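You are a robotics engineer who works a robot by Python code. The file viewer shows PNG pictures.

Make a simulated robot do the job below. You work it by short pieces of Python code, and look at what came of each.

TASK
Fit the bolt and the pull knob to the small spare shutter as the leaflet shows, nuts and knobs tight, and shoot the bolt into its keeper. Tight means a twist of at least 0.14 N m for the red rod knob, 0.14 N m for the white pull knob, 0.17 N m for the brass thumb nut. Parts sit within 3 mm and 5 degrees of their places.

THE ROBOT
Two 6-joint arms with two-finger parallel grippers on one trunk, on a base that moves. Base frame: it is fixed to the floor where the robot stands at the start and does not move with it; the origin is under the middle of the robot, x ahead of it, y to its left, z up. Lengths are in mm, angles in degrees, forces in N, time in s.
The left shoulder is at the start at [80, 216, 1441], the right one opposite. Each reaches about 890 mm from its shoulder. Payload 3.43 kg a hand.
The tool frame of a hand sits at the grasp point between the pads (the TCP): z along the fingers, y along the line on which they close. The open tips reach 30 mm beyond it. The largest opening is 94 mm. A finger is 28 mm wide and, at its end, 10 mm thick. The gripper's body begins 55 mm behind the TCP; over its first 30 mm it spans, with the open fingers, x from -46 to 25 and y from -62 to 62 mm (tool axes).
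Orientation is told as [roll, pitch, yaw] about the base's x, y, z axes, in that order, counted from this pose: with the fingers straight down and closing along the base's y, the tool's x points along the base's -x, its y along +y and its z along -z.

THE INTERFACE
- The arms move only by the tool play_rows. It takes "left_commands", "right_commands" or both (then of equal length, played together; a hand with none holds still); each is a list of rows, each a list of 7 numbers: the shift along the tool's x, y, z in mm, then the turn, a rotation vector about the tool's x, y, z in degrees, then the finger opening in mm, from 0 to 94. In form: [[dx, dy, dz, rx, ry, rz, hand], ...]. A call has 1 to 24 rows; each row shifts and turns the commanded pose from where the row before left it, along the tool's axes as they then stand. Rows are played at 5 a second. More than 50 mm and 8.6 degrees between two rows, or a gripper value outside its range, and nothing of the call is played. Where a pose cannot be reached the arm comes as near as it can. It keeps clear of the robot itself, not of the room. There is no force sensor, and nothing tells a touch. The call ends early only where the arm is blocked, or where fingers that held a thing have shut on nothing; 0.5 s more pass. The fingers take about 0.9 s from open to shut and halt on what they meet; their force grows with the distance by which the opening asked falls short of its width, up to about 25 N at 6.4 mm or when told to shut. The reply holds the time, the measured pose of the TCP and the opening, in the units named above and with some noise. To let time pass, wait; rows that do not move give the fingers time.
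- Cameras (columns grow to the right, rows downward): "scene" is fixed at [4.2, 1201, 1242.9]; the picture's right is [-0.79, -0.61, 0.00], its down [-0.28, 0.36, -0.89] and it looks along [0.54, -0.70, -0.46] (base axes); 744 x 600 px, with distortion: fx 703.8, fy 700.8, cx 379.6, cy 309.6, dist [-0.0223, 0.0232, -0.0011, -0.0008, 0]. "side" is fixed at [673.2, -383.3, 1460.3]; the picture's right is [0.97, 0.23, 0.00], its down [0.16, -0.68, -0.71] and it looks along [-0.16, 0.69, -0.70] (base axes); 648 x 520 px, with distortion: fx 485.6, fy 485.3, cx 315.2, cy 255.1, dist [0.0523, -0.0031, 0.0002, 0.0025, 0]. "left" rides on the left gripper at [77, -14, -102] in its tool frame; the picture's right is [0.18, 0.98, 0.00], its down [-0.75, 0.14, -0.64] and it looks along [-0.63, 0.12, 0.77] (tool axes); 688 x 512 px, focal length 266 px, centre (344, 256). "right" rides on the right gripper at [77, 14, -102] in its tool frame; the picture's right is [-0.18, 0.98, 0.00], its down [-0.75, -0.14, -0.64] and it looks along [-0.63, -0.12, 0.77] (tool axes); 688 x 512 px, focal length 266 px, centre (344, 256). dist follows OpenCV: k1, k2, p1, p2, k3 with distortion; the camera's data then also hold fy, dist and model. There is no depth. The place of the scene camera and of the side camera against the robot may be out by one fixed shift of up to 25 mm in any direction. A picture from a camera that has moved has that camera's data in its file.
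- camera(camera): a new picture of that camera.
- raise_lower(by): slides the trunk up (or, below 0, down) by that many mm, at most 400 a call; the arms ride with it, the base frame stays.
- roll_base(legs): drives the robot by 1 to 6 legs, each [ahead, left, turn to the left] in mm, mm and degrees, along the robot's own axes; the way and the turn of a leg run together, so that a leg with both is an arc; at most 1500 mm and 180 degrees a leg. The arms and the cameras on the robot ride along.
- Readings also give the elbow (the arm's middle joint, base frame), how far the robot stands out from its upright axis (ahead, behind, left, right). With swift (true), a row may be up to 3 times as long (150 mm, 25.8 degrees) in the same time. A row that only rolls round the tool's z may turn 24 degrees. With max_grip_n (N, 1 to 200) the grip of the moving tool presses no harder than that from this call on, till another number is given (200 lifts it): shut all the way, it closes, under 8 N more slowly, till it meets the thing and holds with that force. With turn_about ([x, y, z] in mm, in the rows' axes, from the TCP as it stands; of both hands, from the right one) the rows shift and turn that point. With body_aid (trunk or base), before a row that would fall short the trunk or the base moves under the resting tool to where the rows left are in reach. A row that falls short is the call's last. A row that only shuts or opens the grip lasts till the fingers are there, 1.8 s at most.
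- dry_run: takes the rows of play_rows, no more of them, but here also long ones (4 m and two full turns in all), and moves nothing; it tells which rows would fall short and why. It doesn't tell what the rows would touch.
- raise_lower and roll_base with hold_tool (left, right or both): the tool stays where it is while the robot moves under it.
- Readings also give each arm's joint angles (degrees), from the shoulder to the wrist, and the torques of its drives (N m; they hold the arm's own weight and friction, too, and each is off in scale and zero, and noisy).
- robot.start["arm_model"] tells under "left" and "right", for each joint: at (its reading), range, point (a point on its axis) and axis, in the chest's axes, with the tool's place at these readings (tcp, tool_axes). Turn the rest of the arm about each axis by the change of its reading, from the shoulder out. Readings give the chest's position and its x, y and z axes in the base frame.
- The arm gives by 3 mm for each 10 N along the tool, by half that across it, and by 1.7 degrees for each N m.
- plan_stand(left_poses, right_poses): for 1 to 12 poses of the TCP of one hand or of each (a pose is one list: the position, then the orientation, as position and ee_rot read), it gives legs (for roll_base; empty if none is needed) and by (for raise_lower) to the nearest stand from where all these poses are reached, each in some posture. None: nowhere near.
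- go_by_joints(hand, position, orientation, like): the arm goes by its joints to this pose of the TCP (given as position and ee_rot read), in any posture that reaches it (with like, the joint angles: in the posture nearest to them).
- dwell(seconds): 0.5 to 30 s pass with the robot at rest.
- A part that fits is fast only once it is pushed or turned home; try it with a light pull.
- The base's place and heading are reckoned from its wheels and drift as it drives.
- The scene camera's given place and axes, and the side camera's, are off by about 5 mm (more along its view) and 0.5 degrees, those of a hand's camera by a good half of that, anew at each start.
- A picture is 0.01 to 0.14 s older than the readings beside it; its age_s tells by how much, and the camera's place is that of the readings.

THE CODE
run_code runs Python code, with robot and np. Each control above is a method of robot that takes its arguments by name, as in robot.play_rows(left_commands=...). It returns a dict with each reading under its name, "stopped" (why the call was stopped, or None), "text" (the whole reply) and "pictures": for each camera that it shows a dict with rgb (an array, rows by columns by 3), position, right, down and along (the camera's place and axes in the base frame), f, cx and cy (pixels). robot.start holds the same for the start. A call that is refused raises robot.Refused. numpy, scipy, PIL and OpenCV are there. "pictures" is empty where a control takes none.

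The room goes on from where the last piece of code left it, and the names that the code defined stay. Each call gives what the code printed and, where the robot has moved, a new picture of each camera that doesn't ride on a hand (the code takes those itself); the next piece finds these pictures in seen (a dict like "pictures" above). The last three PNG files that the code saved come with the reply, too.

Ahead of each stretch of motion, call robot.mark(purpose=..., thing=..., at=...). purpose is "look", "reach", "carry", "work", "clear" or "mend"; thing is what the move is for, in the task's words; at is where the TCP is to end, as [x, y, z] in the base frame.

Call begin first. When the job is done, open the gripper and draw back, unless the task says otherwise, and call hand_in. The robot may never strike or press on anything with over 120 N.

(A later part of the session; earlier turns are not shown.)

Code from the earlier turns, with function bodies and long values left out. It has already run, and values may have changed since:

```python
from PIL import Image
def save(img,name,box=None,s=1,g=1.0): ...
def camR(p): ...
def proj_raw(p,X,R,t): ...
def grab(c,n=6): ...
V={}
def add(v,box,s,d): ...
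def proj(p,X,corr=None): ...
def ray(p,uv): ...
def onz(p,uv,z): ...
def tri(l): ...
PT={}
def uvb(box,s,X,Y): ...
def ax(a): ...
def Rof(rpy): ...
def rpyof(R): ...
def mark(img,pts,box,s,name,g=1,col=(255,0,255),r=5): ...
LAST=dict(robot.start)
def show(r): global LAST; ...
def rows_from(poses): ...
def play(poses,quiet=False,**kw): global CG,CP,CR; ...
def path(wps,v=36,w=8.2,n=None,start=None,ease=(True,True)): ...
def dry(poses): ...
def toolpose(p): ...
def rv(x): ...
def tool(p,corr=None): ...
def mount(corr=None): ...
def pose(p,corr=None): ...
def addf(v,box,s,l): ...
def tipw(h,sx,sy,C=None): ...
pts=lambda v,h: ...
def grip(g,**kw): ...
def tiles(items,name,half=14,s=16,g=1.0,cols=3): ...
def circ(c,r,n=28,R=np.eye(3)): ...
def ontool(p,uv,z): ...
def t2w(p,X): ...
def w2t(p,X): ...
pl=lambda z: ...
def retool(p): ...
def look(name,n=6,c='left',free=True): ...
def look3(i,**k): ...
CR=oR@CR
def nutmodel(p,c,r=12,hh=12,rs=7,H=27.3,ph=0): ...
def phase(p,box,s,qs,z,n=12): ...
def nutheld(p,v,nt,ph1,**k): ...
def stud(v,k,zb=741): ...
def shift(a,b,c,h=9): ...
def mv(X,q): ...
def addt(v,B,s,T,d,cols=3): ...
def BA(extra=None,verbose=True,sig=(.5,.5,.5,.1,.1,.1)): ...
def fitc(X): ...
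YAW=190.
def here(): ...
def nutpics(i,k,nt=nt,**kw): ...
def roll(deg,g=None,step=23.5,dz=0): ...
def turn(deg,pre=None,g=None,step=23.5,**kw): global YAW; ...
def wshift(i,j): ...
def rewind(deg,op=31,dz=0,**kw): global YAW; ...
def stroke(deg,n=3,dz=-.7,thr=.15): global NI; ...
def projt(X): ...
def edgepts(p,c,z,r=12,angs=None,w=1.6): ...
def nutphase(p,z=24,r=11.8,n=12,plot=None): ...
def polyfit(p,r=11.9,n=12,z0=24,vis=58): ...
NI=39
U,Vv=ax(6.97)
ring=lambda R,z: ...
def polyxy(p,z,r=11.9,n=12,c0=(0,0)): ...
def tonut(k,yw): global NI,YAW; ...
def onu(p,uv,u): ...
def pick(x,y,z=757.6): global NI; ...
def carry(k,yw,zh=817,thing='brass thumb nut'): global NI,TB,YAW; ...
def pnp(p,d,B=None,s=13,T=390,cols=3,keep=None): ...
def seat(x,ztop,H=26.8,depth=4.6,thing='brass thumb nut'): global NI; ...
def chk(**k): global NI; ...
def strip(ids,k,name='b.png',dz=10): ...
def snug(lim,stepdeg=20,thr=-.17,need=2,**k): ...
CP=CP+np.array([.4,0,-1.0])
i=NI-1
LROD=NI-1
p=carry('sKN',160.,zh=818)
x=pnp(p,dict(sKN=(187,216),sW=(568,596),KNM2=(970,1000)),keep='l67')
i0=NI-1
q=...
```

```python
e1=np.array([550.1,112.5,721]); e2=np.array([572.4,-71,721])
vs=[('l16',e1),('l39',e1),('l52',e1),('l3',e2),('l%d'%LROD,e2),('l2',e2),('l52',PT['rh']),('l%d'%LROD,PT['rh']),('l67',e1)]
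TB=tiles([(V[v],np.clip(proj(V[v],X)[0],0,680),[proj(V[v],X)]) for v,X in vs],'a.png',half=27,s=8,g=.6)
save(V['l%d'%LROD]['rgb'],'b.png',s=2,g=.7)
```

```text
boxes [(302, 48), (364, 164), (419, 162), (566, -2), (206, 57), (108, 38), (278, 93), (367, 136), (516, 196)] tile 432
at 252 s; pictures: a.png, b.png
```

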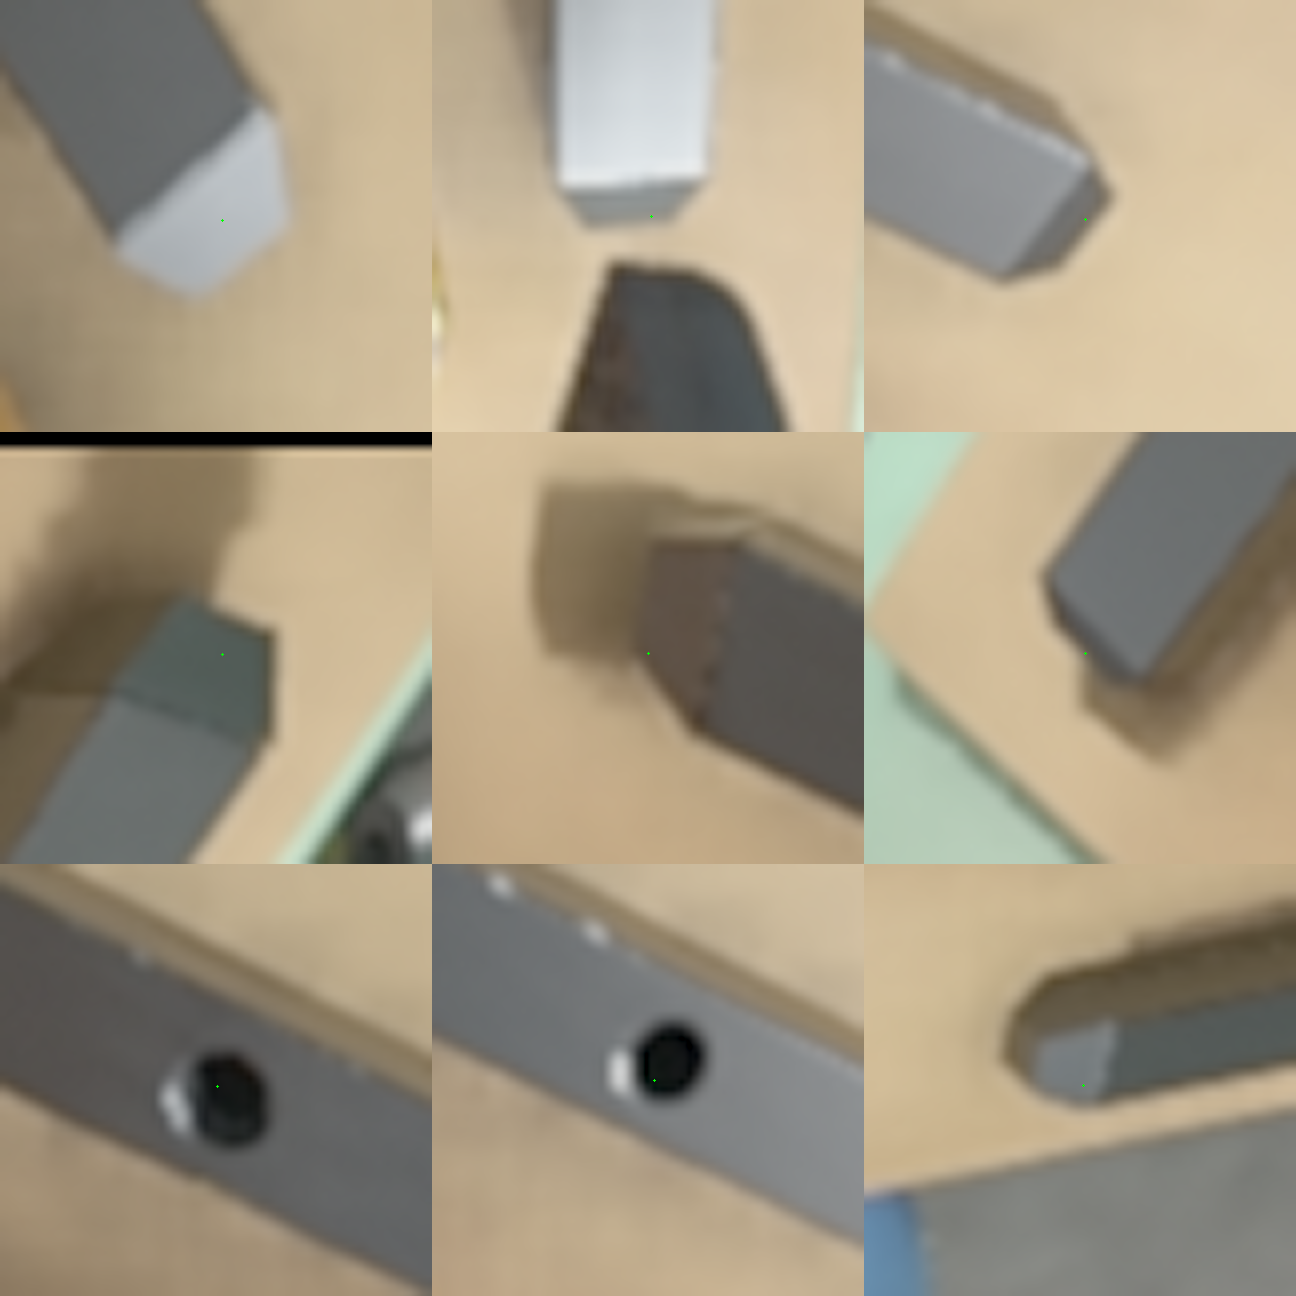

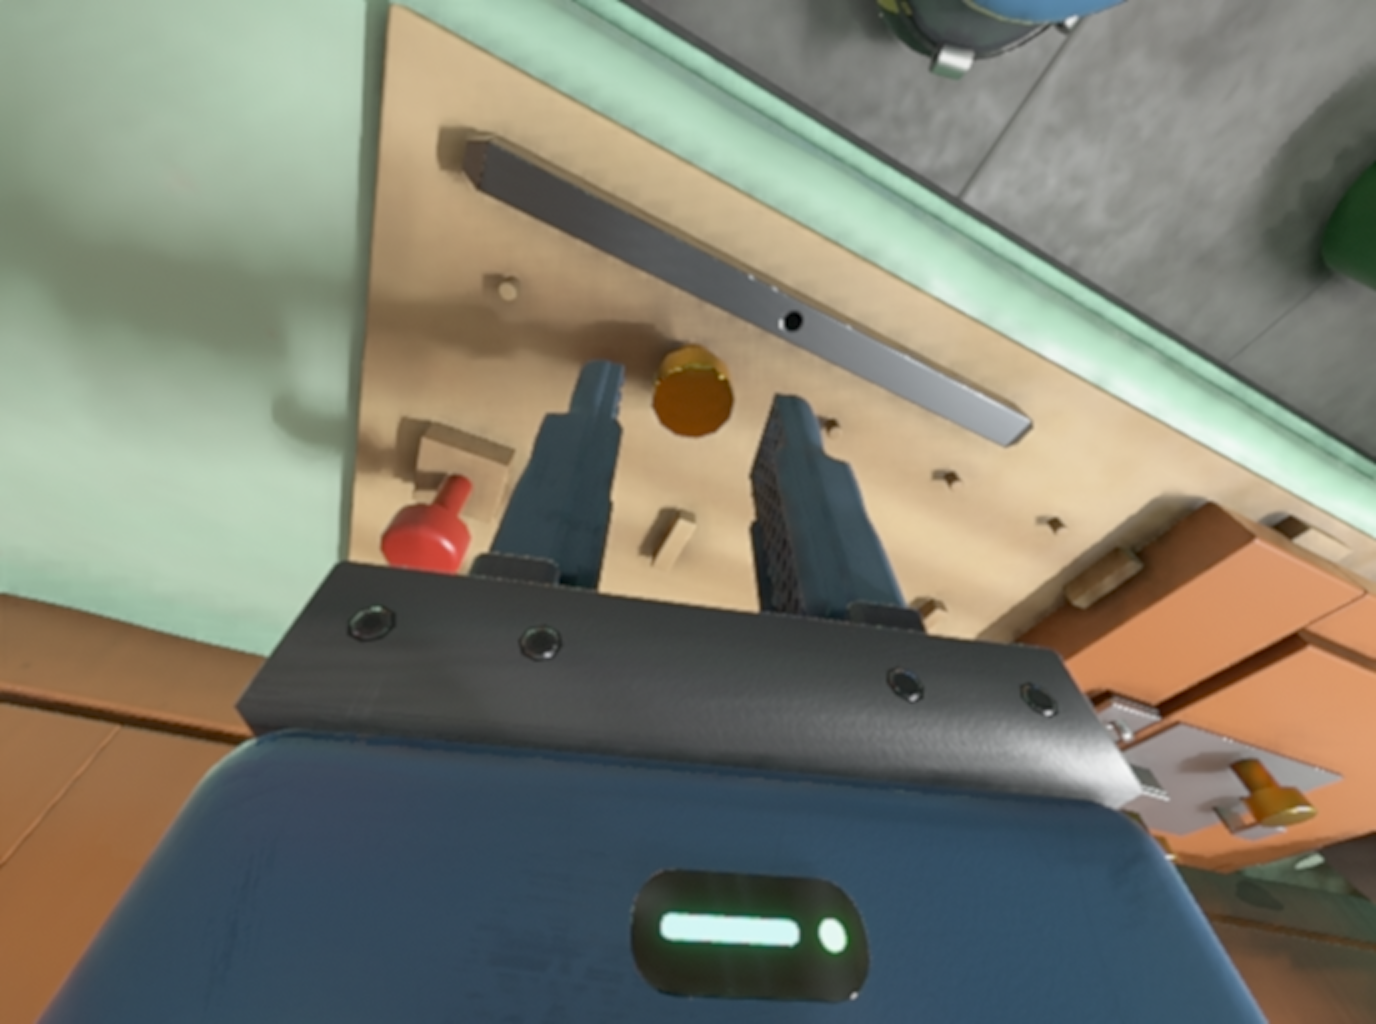

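```python
def tp(X,Y,T=432,s=8,cols=3):
    i=int(Y//T)*cols+int(X//T); return V[vs[i][0]],uvb(TB[i],s,X%T,Y%T)
RD={'PF':[(113,245),(557,188),(1003,278),(1116,1020)],'PN':[(258,103),(708,175),(1090,162),(1108,1102)],'tPF':[(200,300),(588,229),(1062,266)],'tPN':[(292,227),(672,221),(1113,197)],
    'MF':[(112,695),(703,736),(1140,676)],'MN':[(268,748),(743,545),(1047,577)],'tMF':[(183,595),(633,645)],'tMN':[(277,632),(655,540)],'h':[(217,1102),(660,1066)]}
RP={k:tri([tp(*q) for q in l]) for k,l in RD.items()}
for k,l in RD.items(): print(k,RP[k],[ (round(onz(*tp(*q),721)@U,1),round(onz(*tp(*q),721)@Vv,1)) for q in l])
print(PT['rh']@U,PT['rh']@Vv)
pc=(PT['sPN']+PT['sPF'])/2; print('plate',pc@U,pc@Vv,'PNM2',PT['PNM2']@U,PT['PNM2']@Vv,'PNP2',PT['PNP2']@U,PT['PNP2']@Vv, 'keeper',PT['sKN']@Vv)
def uvz(u,v,z): return u*U+v*Vv+np.array([0,0,z])
def loop(v,u0=692.4,w=9,zt=756,t=2.7):
    o=[uvz(u0-w,v,740.5),uvz(u0-w,v,zt),uvz(u0+w,v,zt),uvz(u0+w,v,740.5),uvz(u0+w-t,v,740.5),uvz(u0+w-t,v,zt-t),uvz(u0-w+t,v,zt-t),uvz(u0-w+t,v,740.5)]
    return np.concatenate([np.linspace(o[i],o[(i+1)%8],6) for i in range(8)])
vc=pc@Vv+.8
vs=[('l10',51),('l18',-51),('l21',-51),('l67',51),('l54',51),('l14',51),('l18',51),('l21',51),('l41',-51)]
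TB=tiles([(V[v],proj(V[v],uvz(692.4,vc+d,748))[0],[proj(V[v],loop(vc+d-10.5)),proj(V[v],loop(vc+d+10.5))]) for v,d in vs],'a.png',half=36,s=6,g=.9)
```

```text
PF [557.24 110.84 719.98] [(np.float64(565.9), np.float64(42.1)), (np.float64(566.9), np.float64(41.9)), (np.float64(566.5), np.float64(42.3)), (np.float64(567.7), np.float64(43.1))]
PN [546.23 108.9  720.74] [(np.float64(554.5), np.float64(41.6)), (np.float64(555.4), np.float64(41.9)), (np.float64(555.8), np.float64(42.2)), (np.float64(556.5), np.float64(41.9))]
tPF [554.2  115.63 717.79] [(np.float64(563.3), np.float64(47.4)), (np.float64(564.5), np.float64(45.6)), (np.float64(563.7), np.float64(45.8))]
tPN [547.54 114.94 717.46] [(np.float64(556.4), np.float64(47.6)), (np.float64(558.0), np.float64(45.5)), (np.float64(557.3), np.float64(45.7))]
MF [575.94 -67.74 719.46] [(np.float64(564.5), np.float64(-136.9)), (np.float64(562.6), np.float64(-136.1)), (np.float64(564.2), np.float64(-137.1))]
MN [565.04 -68.87 719.32] [(np.float64(553.3), np.float64(-136.9)), (np.float64(551.7), np.float64(-135.8)), (np.float64(553.7), np.float64(-136.5))]
tMF [573.93 -73.22 716.2 ] [(np.float64(563.9), np.float64(-141.6)), (np.float64(559.5), np.float64(-140.8))]
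tMN [567.61 -73.58 717.03] [(np.float64(557.2), np.float64(-141.5)), (np.float64(553.6), np.float64(-140.6))]
h [561.33  20.71 720.32] [(np.float64(560.5), np.float64(-47.5)), (np.float64(558.5), np.float64(-47.9))]
559.5351832953179 -47.78302945225231
plate 692.3227737762995 294.4163056422699 PNM2 644.4750874469935 225.58211631696145 PNP2 643.630454936731 365.39055037807526 keeper 196.82238357183553
boxes [(538, 210), (401, 113), (406, 177), (84, 154), (160, 233), (538, 206), (228, 67), (288, 38), (391, 169)] tile 432
at 252 s; pictures: a.png
```

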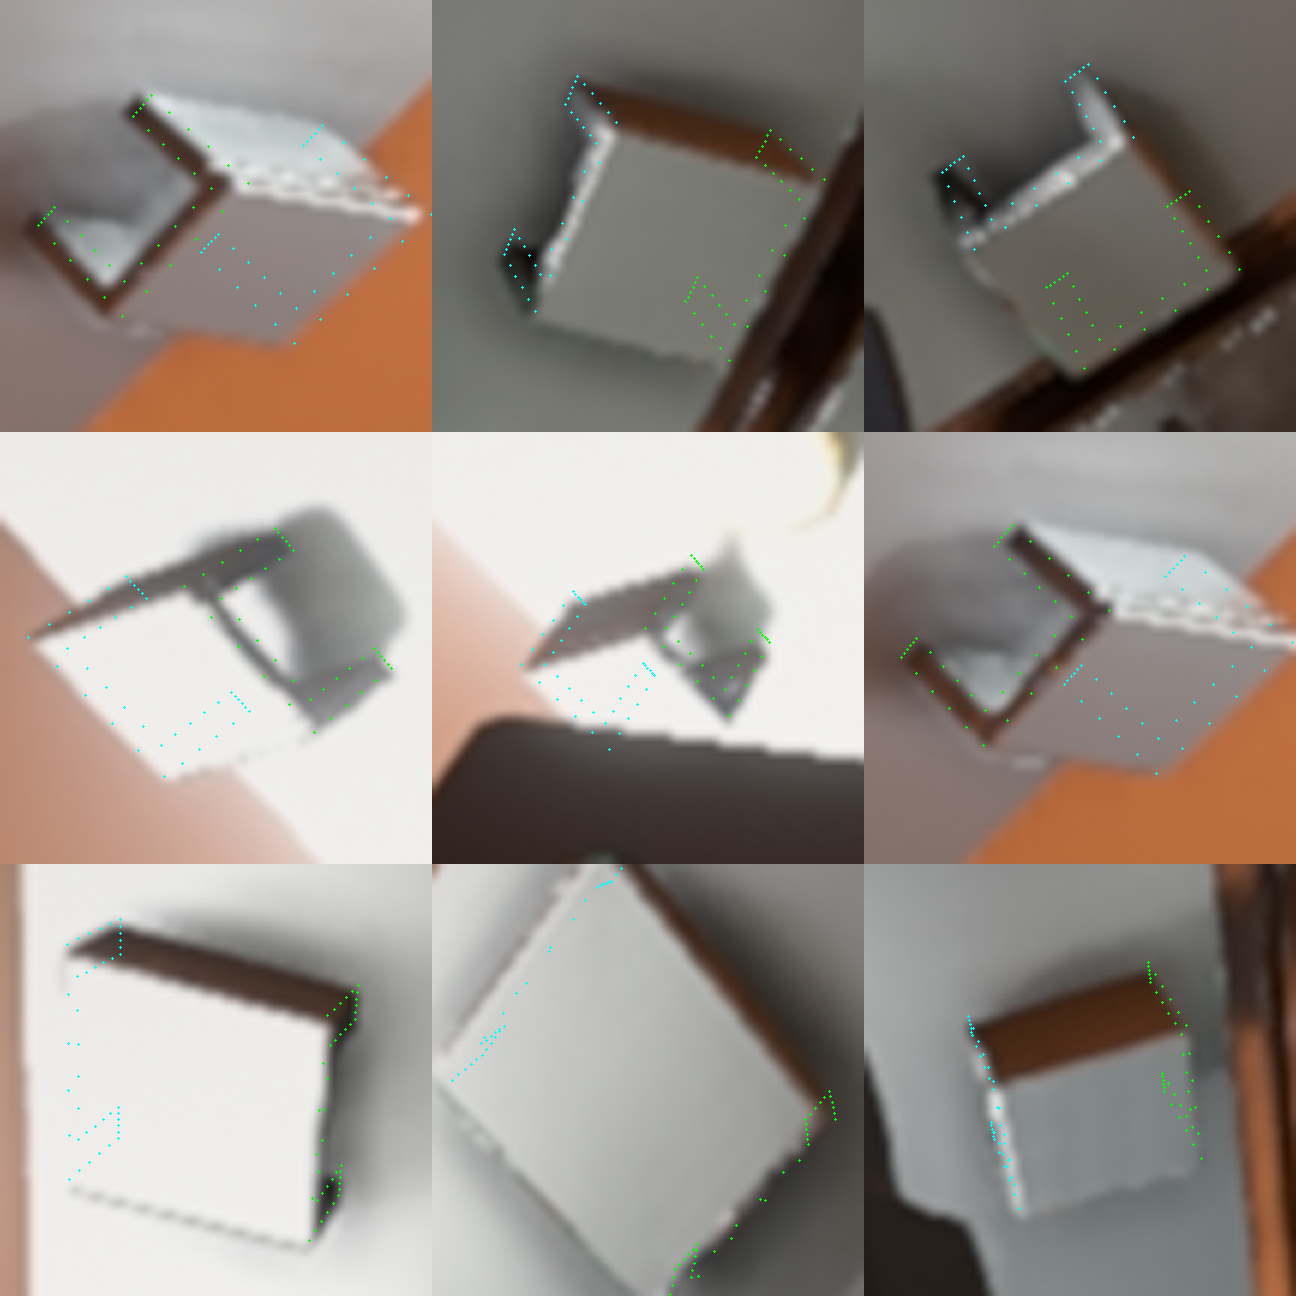

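```python
for v,q in [('l6',(1195/2,578/2)),('l7',(1213/2,605/2)),('side0',(415,173)),('side0',(346,187)),('l20',(1213/2,515/2))]:
    X=onz(V[v],q,701); print(v,X@U,X@Vv)
CR=rv([0,0,.3])@CR; YAW+=.3
ra=np.radians(96.07); rd=np.array([np.cos(ra),np.sin(ra),0]); rg=uvz(559.6,-47.4,0)+52*rd; print(rg)
robot.mark(purpose='clear',thing='brass thumb nut',at=[CP[0],CP[1],810])
grip(33); a=CP.copy(); yw=96.07
robot.mark(purpose='reach',thing='bolt rod',at=[rg[0],rg[1],741])
ps=path([[a[0],a[1]-1,808,0,0,YAW+8,33],[595,160,812,0,0,(YAW+yw)/2,30],[rg[0]+1,rg[1]+4,780,0,0,yw-8,26],[rg[0],rg[1],762,0,0,yw,26]],v=32,start=here()); dry(ps)
play(ps[:14]); play(ps[14:]); YAW=yw
p=look3(NI); print(NI); NI+=1
def rodm(c,d,zt,n=2):
    s_=np.cross(d,[0,0,1]); s_/=np.linalg.norm(s_); c=np.r_[c[:2],zt]
    return np.concatenate([[c+d*t+s_*5.5*k for t in np.linspace(-90,90,37)] for k in(1,-1)]+[circ(c,2.7,12)])
mark(p['rgb'],proj(p,rodm(uvz(559.6,-47.4,0),rd,720.2)),(260,0,440,290),4,'a.png',.8,r=1);
```

```text
l6 767.1174544883562 617.2159041987328
l7 769.9560056818141 619.2550375507079
side0 767.5557629669717 627.4076948791819
side0 591.8783983934983 548.1970990315859
l20 594.5291614466696 551.9501830863024
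[555.72  72.57   0.  ]
t 253.5 stop None pos [627.1, 275.3, 792.9] rot [-0.4, 0.0, -116.4] gap 33.5 
   q [53.3, 2.0, 0.0, 98.0, -0.1, -100.3, -129.8] tq [0.33, 7.29, -0.27, 4.61, -0.01, -0.01, -0.01] chest [70.0, 75.7, 1342.2]
   meas-cmd [-0.96 -0.32  0.45] [0.18 0.36 0.3 ]
32 every row is in reach
t 256.7 stop None pos [599.6, 175.8, 812.9] rot [0.2, 0.3, -24.9] gap 30.2 
   q [37.4, -3.6, 0.0, 107.6, -0.2, -104.2, -22.5] tq [0.98, 5.95, -0.3, 4.55, 0.07, -0.01, -0.06] chest [69.9, 75.4, 1342.2]
   meas-cmd [-1.03 -0.72  0.95] [0.31 0.19 0.16]
t 260.6 stop None pos [555.8, 72.5, 762.7] rot [-0.1, 0.0, 96.1] gap 27.2 
   q [17.7, -7.5, 0.0, 102.4, 0.0, -94.8, 118.3] tq [0.77, 5.25, -0.24, 4.99, 0.09, 0.07, -0.07] chest [70.0, 75.6, 1342.2]
   meas-cmd [ 0.08 -0.07  0.7 ] [ 0.01 -0.1   0.03]
77
at 261 s; pictures: scene, side, a.png
```

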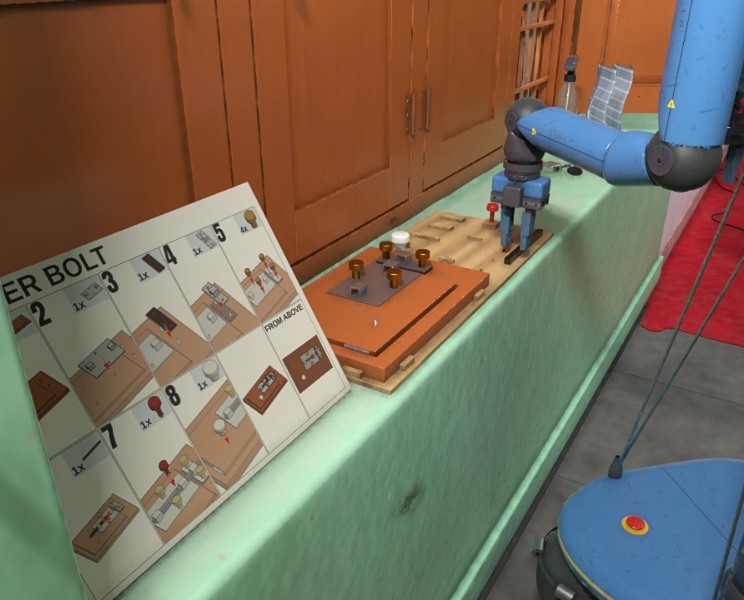

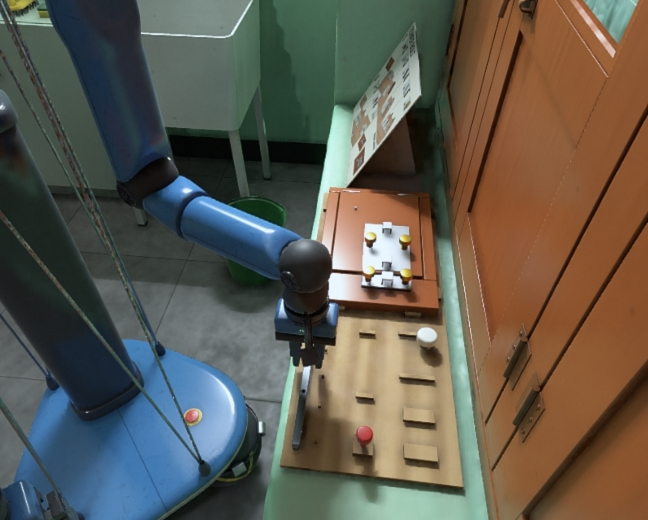

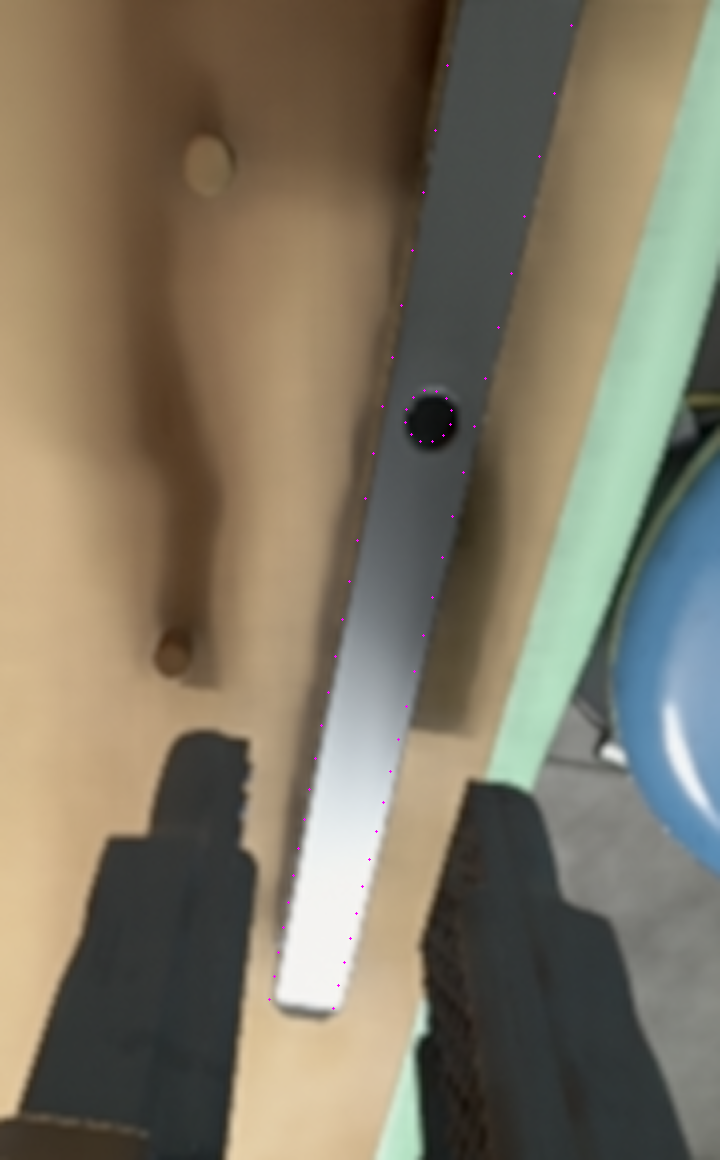

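```python
d=CR@np.array([0,.5,0]); ps=path([[CP[0]+d[0],CP[1]+d[1],740.5,0,0,YAW+.15,20]],v=7,start=here()); play(ps+[(ps[-1][0],ps[-1][1],0)]); YAW+=.15
p=look3(NI); IG=NI; NI+=1
assert 9<LAST['left_finger_gap']<12.5
a=CP.copy(); tg=uvz(692.1,514,778)
robot.mark(purpose='carry',thing='bolt rod',at=list(uvz(692.1,373,773)))
ps=path([[a[0],a[1]+3,772,0,0,YAW,0],[*uvz(568,110,806),0,0,96.4,0],[*uvz(672,478,808),0,0,96.9,0],[*tg,0,0,96.97,0]],v=32,start=here()); dry(ps); play(ps); YAW=96.97
p=look3(NI); print(NI); NI+=1
def rodpics(i):
    p=V['l%d'%i]; R,t=tool(p); c=t2w(p,[52,0,20.7]); M=rodm(c,R[:,0],c[2]); G=np.r_[loop(356.7,692.1),loop(335.7,692.1)]
    a=mark(V['l%d'%IG]['rgb'],proj(p,M),(280,0,430,290),4,None,.8,r=1); b=mark(p['rgb'],proj(p,M),(280,0,430,290),4,None,.8,r=1); Image.fromarray(np.hstack([a,b])).save('a.png')
    for c_,n_,h_,s_ in(('s','b.png',36,14),('c','c.png',55,10)):
        v=V[c_+str(i)]; tiles([(v,proj(v,uvz(692,385 if c_=='c' else 370,750))[0],[proj(v,M),proj(v,G)])],n_,half=h_,s=s_,cols=1,g=.8)
rodpics(NI-1)
```

```text
t 262.6 stop None pos [555.2, 72.3, 740.5] rot [0.0, -0.1, 96.6] gap 11.9 
   q [17.6, -7.3, 0.0, 98.3, 0.0, -91.0, 118.9] tq [0.43, 4.94, -0.27, 4.74, 0.01, -0.01, -0.01] chest [69.9, 75.6, 1342.2]
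   meas-cmd [-0.02 -0.21  0.  ] [0.1  0.01 0.38]
21 every row is in reach
t 267.4 stop None pos [623.1, 595.7, 778.7] rot [0.1, -0.2, 97.1] gap 11.9 
   q [88.8, 32.4, 0.0, 51.5, -0.2, -83.8, 48.2] tq [0.62, 15.47, -0.25, 4.8, 0.09, 0.07, -0.03] chest [70.2, 75.8, 1342.2]
   meas-cmd [-1.51  1.51  0.7 ] [0.19 0.12 0.13]
79
boxes [(351, 184)] tile 1008
boxes [(289, 243)] tile 1100
at 267 s; pictures: scene, side, a.png, b.png, c.png
```

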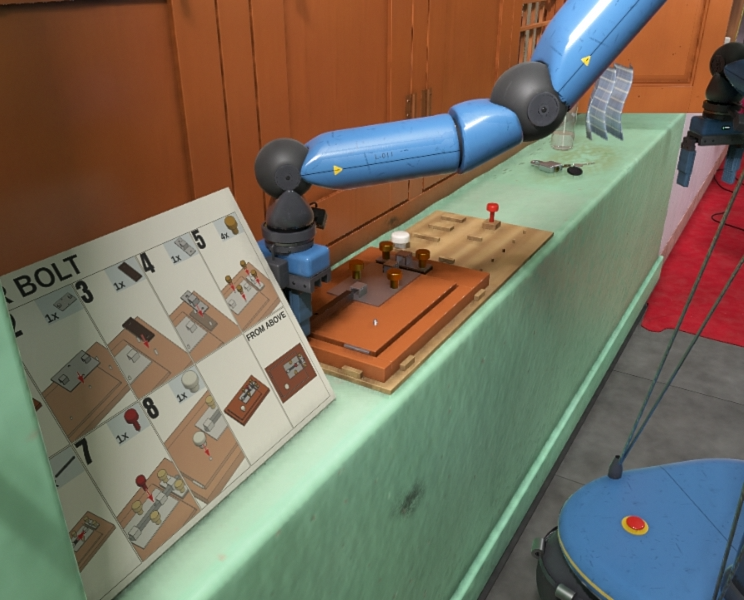

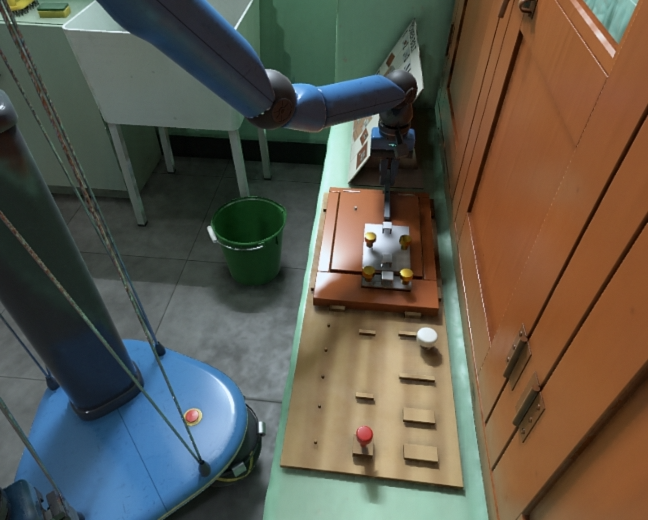

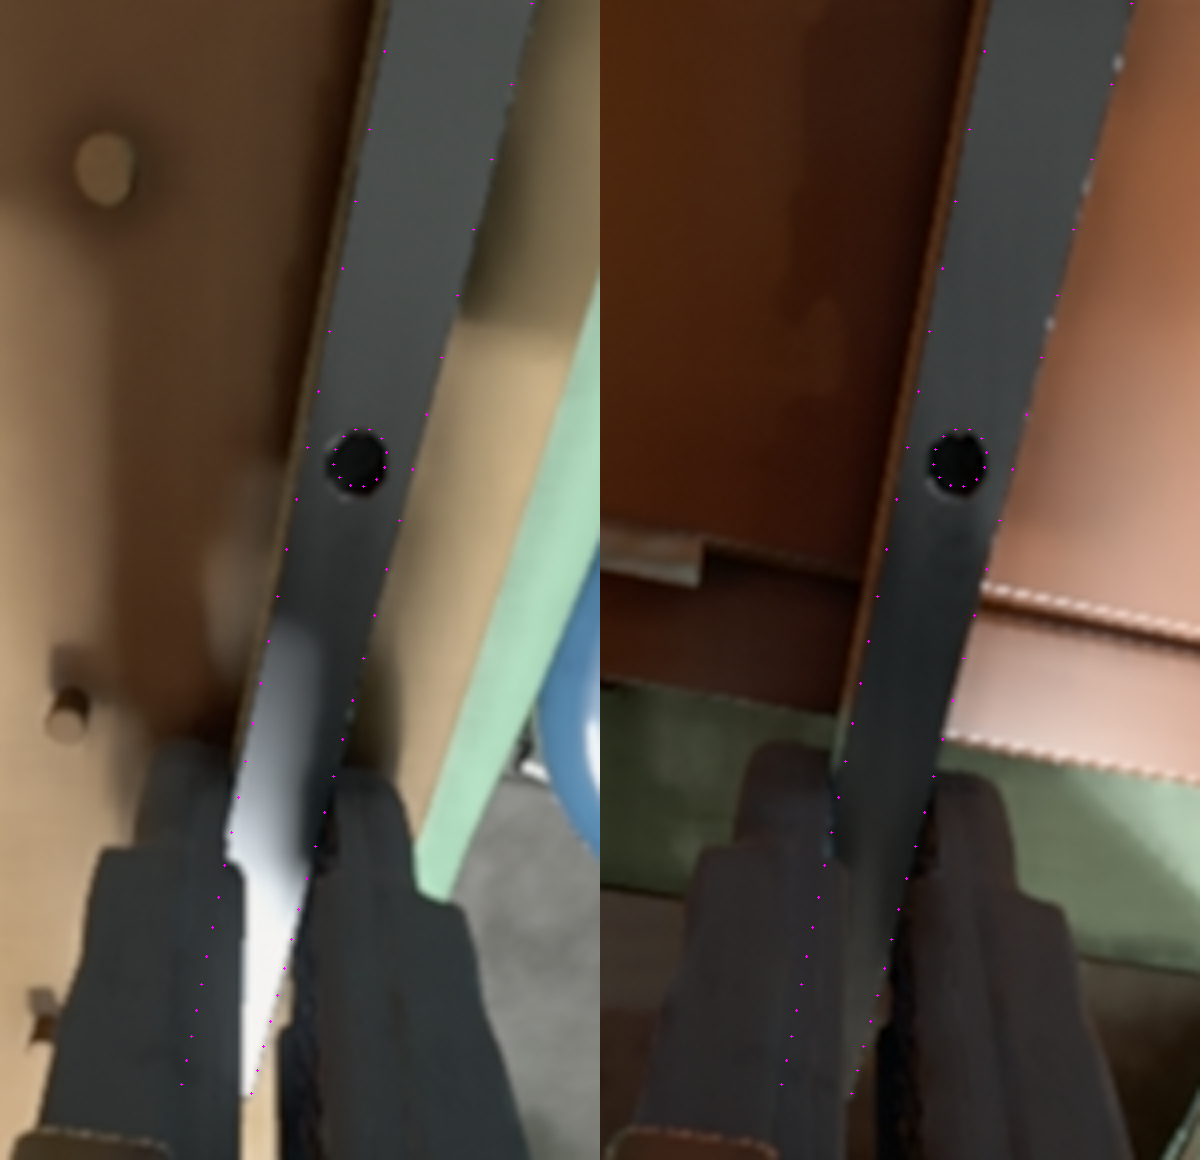

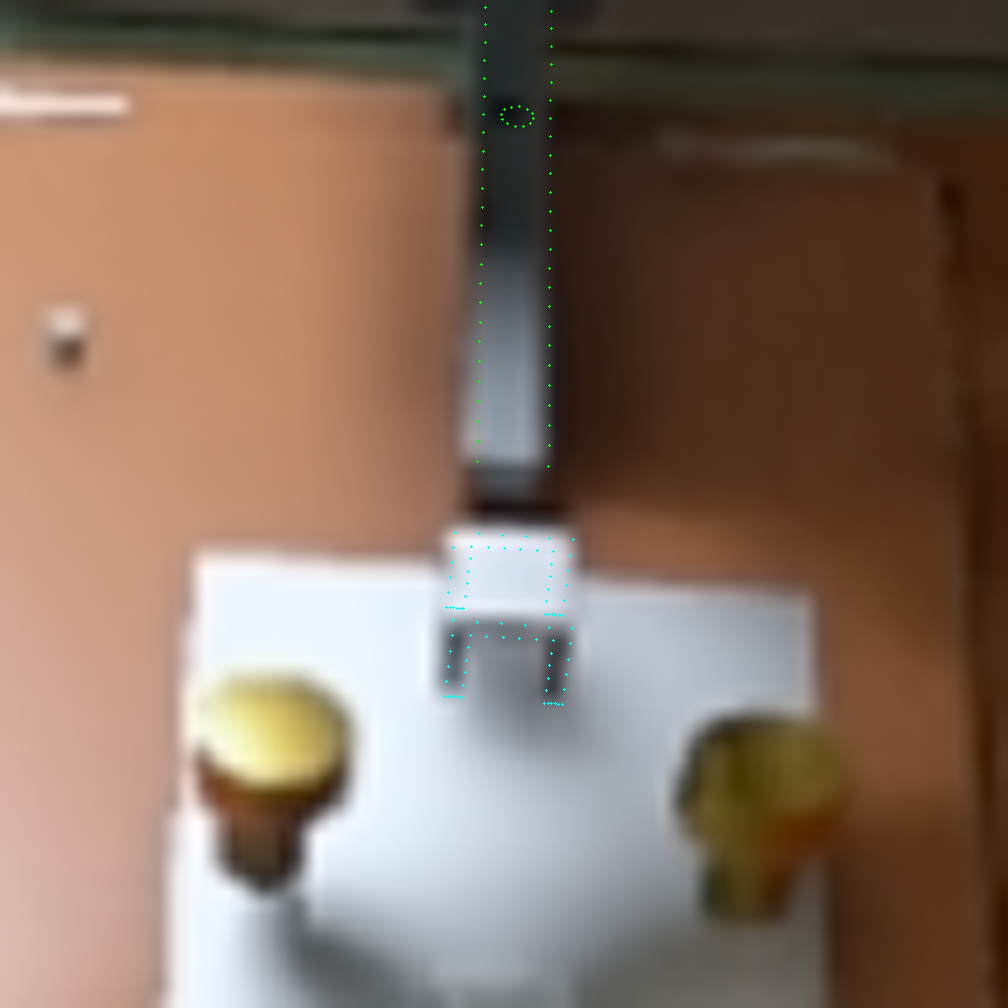

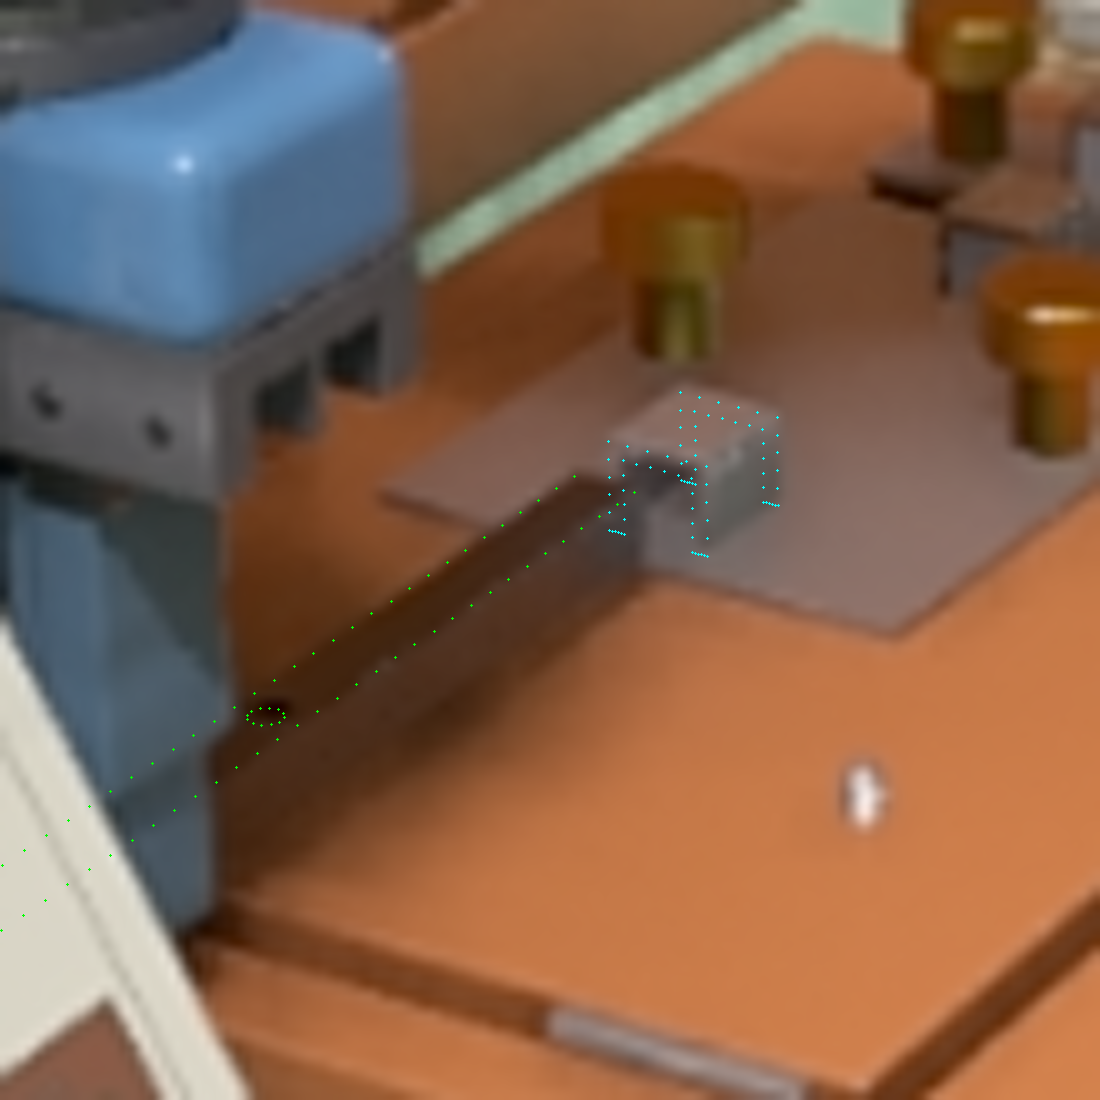

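```python
a=mark(V['c77']['rgb'],[],(200,130,400,430),3.5,None); b=mark(V['c79']['rgb'],[],(200,130,400,430),3.5,None); Image.fromarray(np.hstack([a,b])).save('a.png')
a=mark(V['s77']['rgb'],[],(330,10,450,210),6,None,.6); b=mark(V['s79']['rgb'],[],(330,10,450,210),6,None,.6); Image.fromarray(np.hstack([a,b])).save('b.png')
save(V['l79']['rgb'],'c.png',s=2,g=.6)
```

```text
at 267 s; pictures: a.png, b.png, c.png
```

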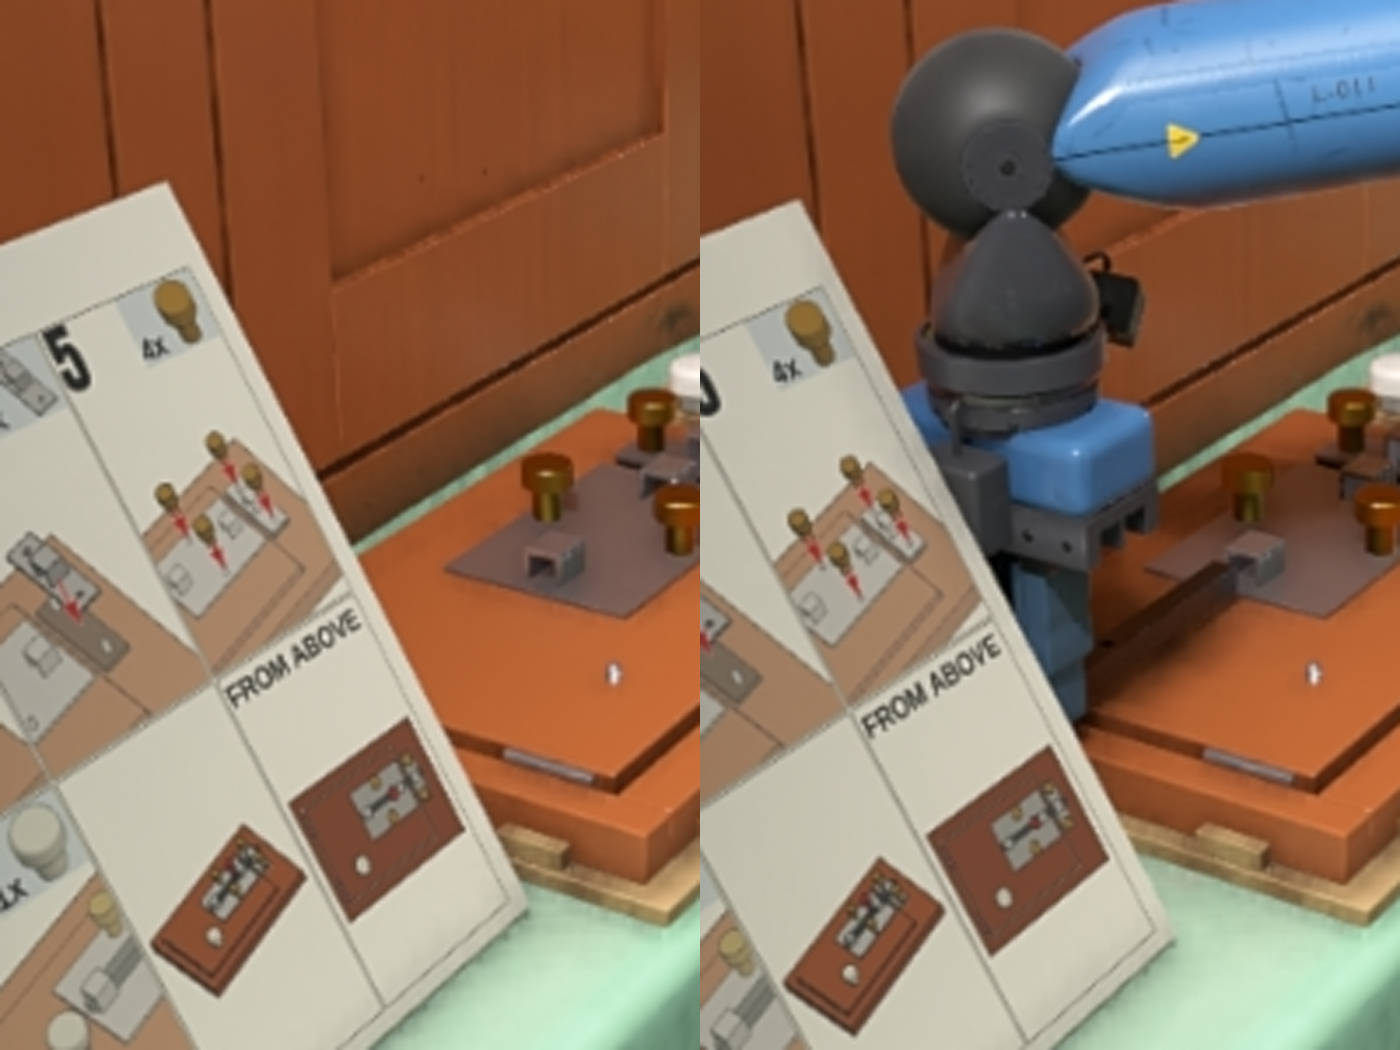

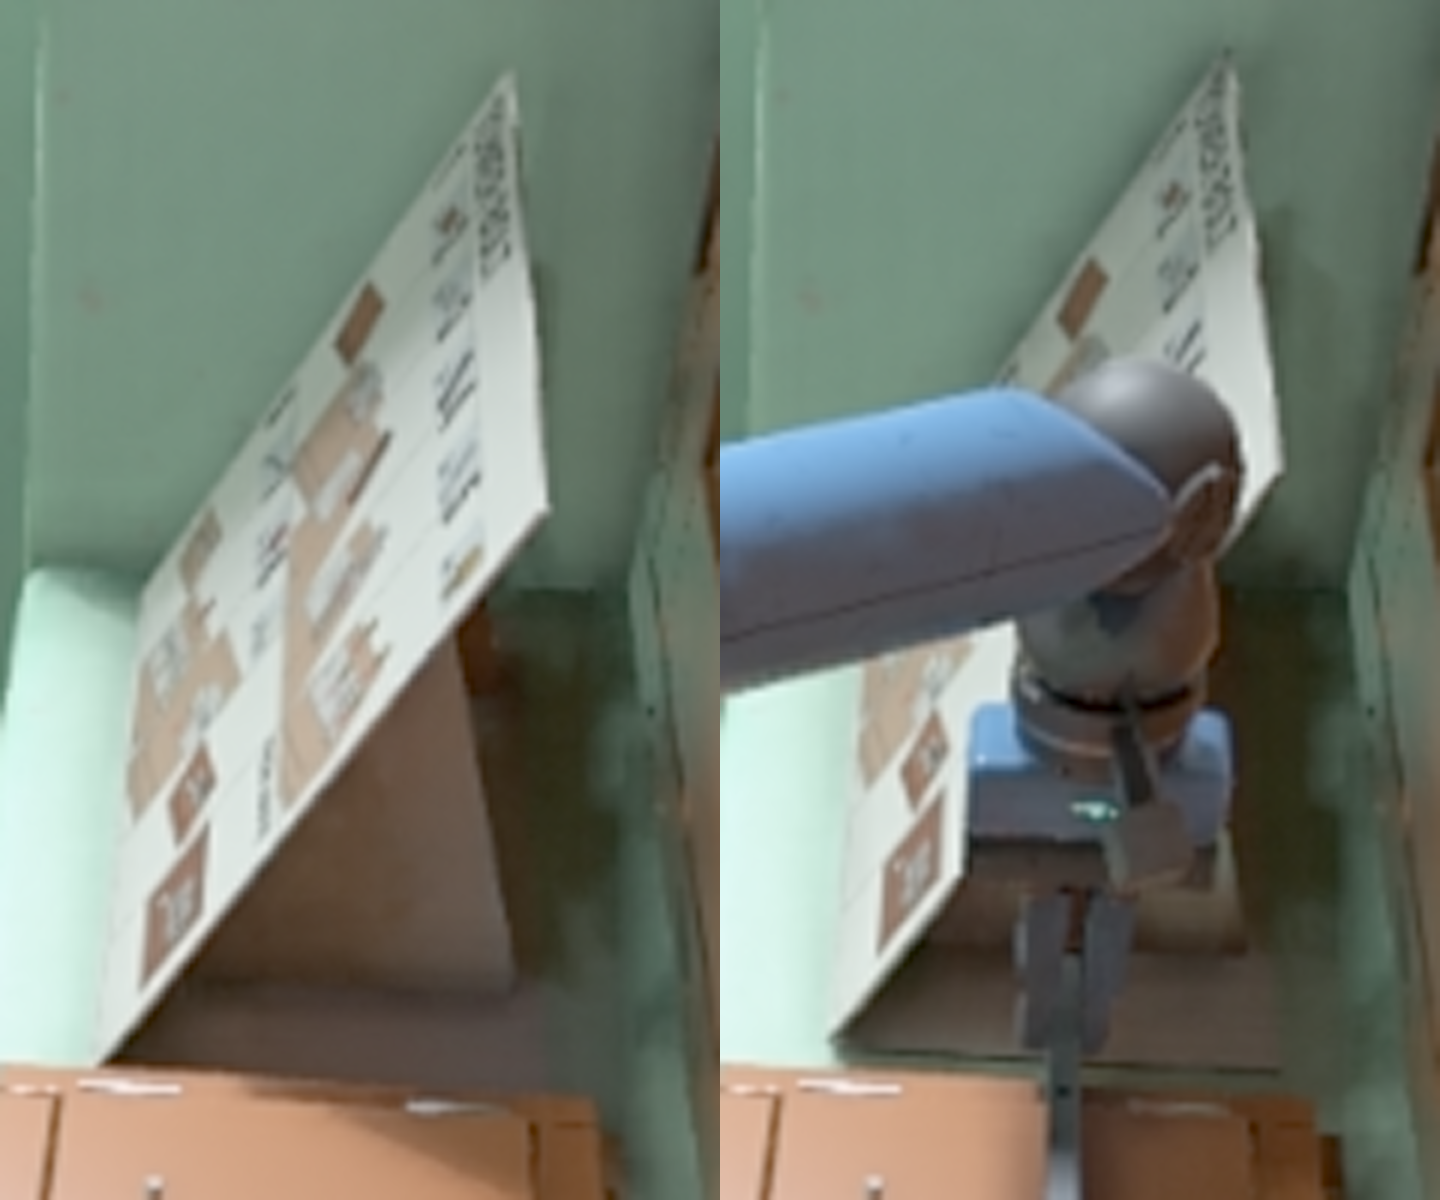

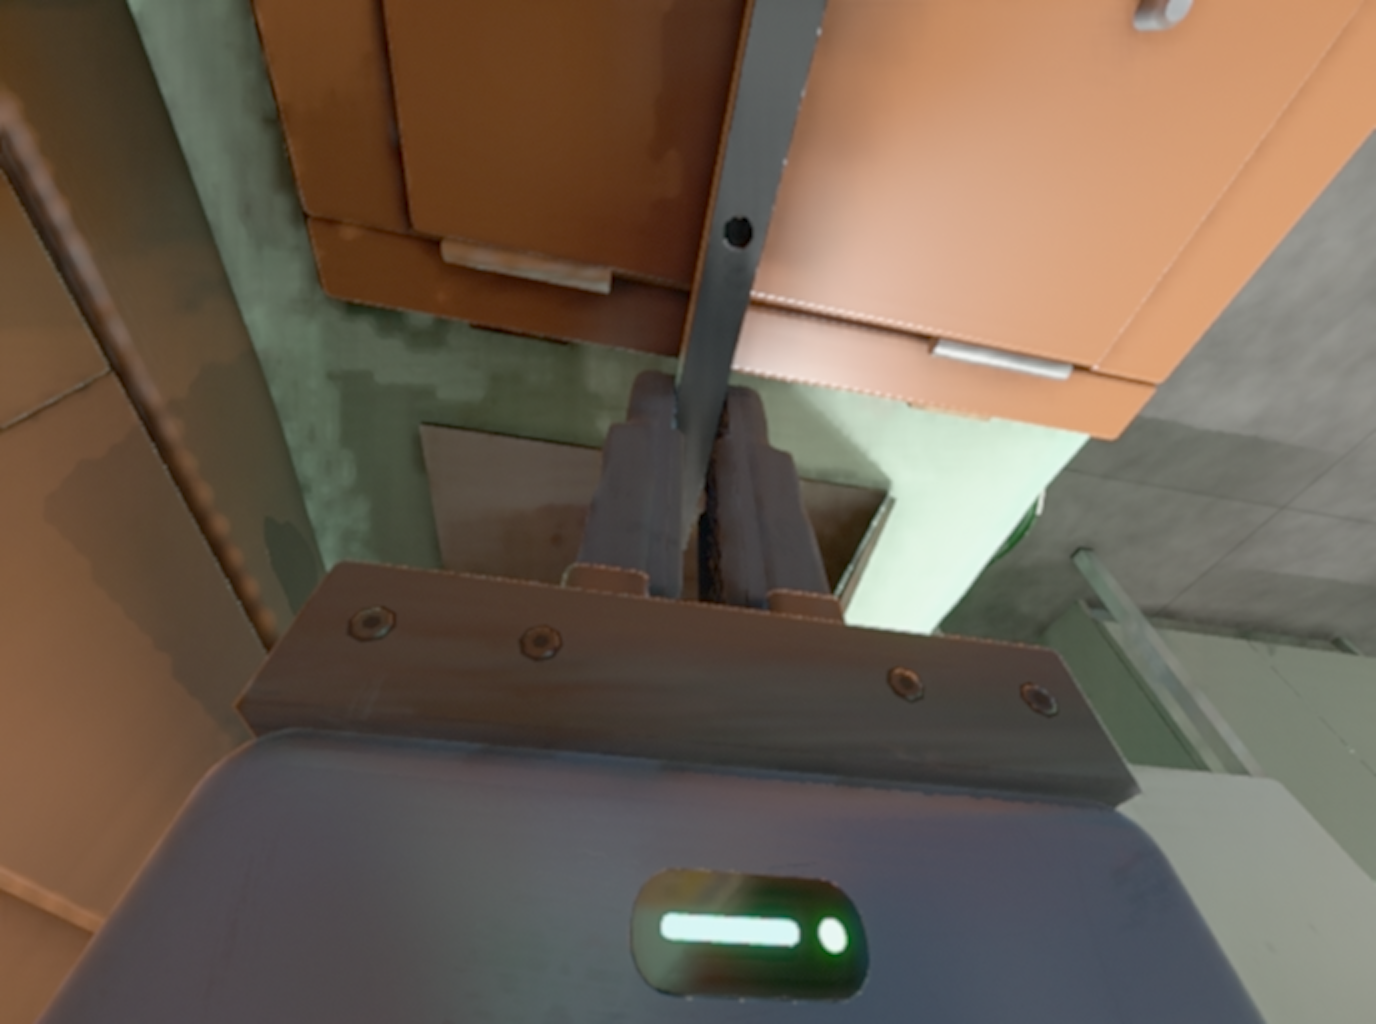

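```python
C_,S_=V['c79'],V['s79']
def uv3(X): return np.array([X@U,X@Vv,X[2]])
t0_=tri([(C_,uvb((200,130),3.5,168,181)),(S_,uvb((330,10),6,548,510))]); t1_=tri([(C_,uvb((200,130),3.5,102,200)),(S_,uvb((330,10),6,562,468))])
print(uv3(t0_),uv3(t1_),np.linalg.norm(t1_-t0_))
b0=onz(C_,uvb((200,130),3.5,528,912),704); b1=onz(C_,uvb((200,130),3.5,476,942),704); print(uv3(b0),uv3(b1),np.linalg.norm(b1-b0))
f0=onz(S_,uvb((330,10),6,512,68),t0_[2]); f1=onz(S_,uvb((330,10),6,510,50),t0_[2]); print(uv3(f0),uv3(f1))
for q in [(466,462),(546,465),(513,117),(441,608),(575,615),(466,670),(543,675)]: print(q,uv3(onz(S_,uvb((351,184),14,*q),757.5 if q[1]<500 else (756 if q[1]<650 else 746))))
p=V['l79']; print([ontool(p,uvb((280,0),4,x-600,y),20.7) for x,y in [(957,467),(990,5),(1136,5),(862,690),(951,700)]])
```

```text
[739.38 528.3  964.18] [744.76 558.25 964.81] 30.435257854889844
[586.44 534.36 704.  ] [592.26 561.06 704.  ] 27.327919110480188
[739.13 954.44 964.18] [738.85 976.89 964.18]
(466, 462) [684.42 371.92 757.5 ]
(546, 465) [696.82 372.46 757.5 ]
(513, 117) [691.   462.11 757.5 ]
(441, 608) [681.17 338.35 756.  ]
(575, 615) [701.5  338.83 756.  ]
(466, 670) [685.93 335.79 746.  ]
(543, 675) [697.67 335.85 746.  ]
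[array([51.13, -0.04, 20.7 ]), array([84.77, -5.78, 20.7 ]), array([86.98,  5.89, 20.7 ]), array([26.19, -5.12, 20.7 ]), array([26.94,  5.35, 20.7 ])]
at 267 s; pictures: none, as the robot has not moved
```

```python
robot.mark(purpose='work',thing='bolt rod',at=list(uvz(692.6,373,773)))
play(path([[*uvz(692.7,510,773.3),0,0,YAW,0],[*uvz(692.7,495,772.9),0,0,YAW,0],[*uvz(692.5,412,772.9),0,0,YAW,0]],v=9,start=here()))
p=look3(NI); print(NI); NI+=1
def rodpics(i):
    p=V['l%d'%i]; R,t=tool(p); c=t2w(p,[51.2,0,20.7]); M=rodm(c,R[:,0],c[2]); G=np.r_[loop(356.7,692.1),loop(335.7,692.1),loop(254.7,692.1),loop(233.7,692.1)]
    mark(p['rgb'],proj(p,np.r_[M,G]),(230,0,530,290),4,'a.png',.8,r=1)
    for c_,n_,h_,s_ in(('s','b.png',42,13),('c','c.png',55,10)):
        v=V[c_+str(i)]; tiles([(v,proj(v,uvz(692,290,750))[0],[proj(v,M),proj(v,G)])],n_,half=h_,s=s_,cols=1,g=.8)
rodpics(NI-1)
```

```text
t 270.4 stop None pos [635.4, 494.5, 773.3] rot [0.0, 0.0, 97.2] gap 11.9 
   q [79.7, 19.9, 0.0, 70.5, 0.1, -90.5, 57.3] tq [-0.49, 10.99, -0.18, 4.48, 0.09, -0.2, 0.02] chest [70.0, 75.7, 1342.2]
   meas-cmd [-1.99  1.51  0.4 ] [0.   0.   0.23]
80
boxes [(345, 203)] tile 1092
boxes [(321, 221)] tile 1100
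at 270 s; pictures: scene, side, a.png, b.png, c.png
```

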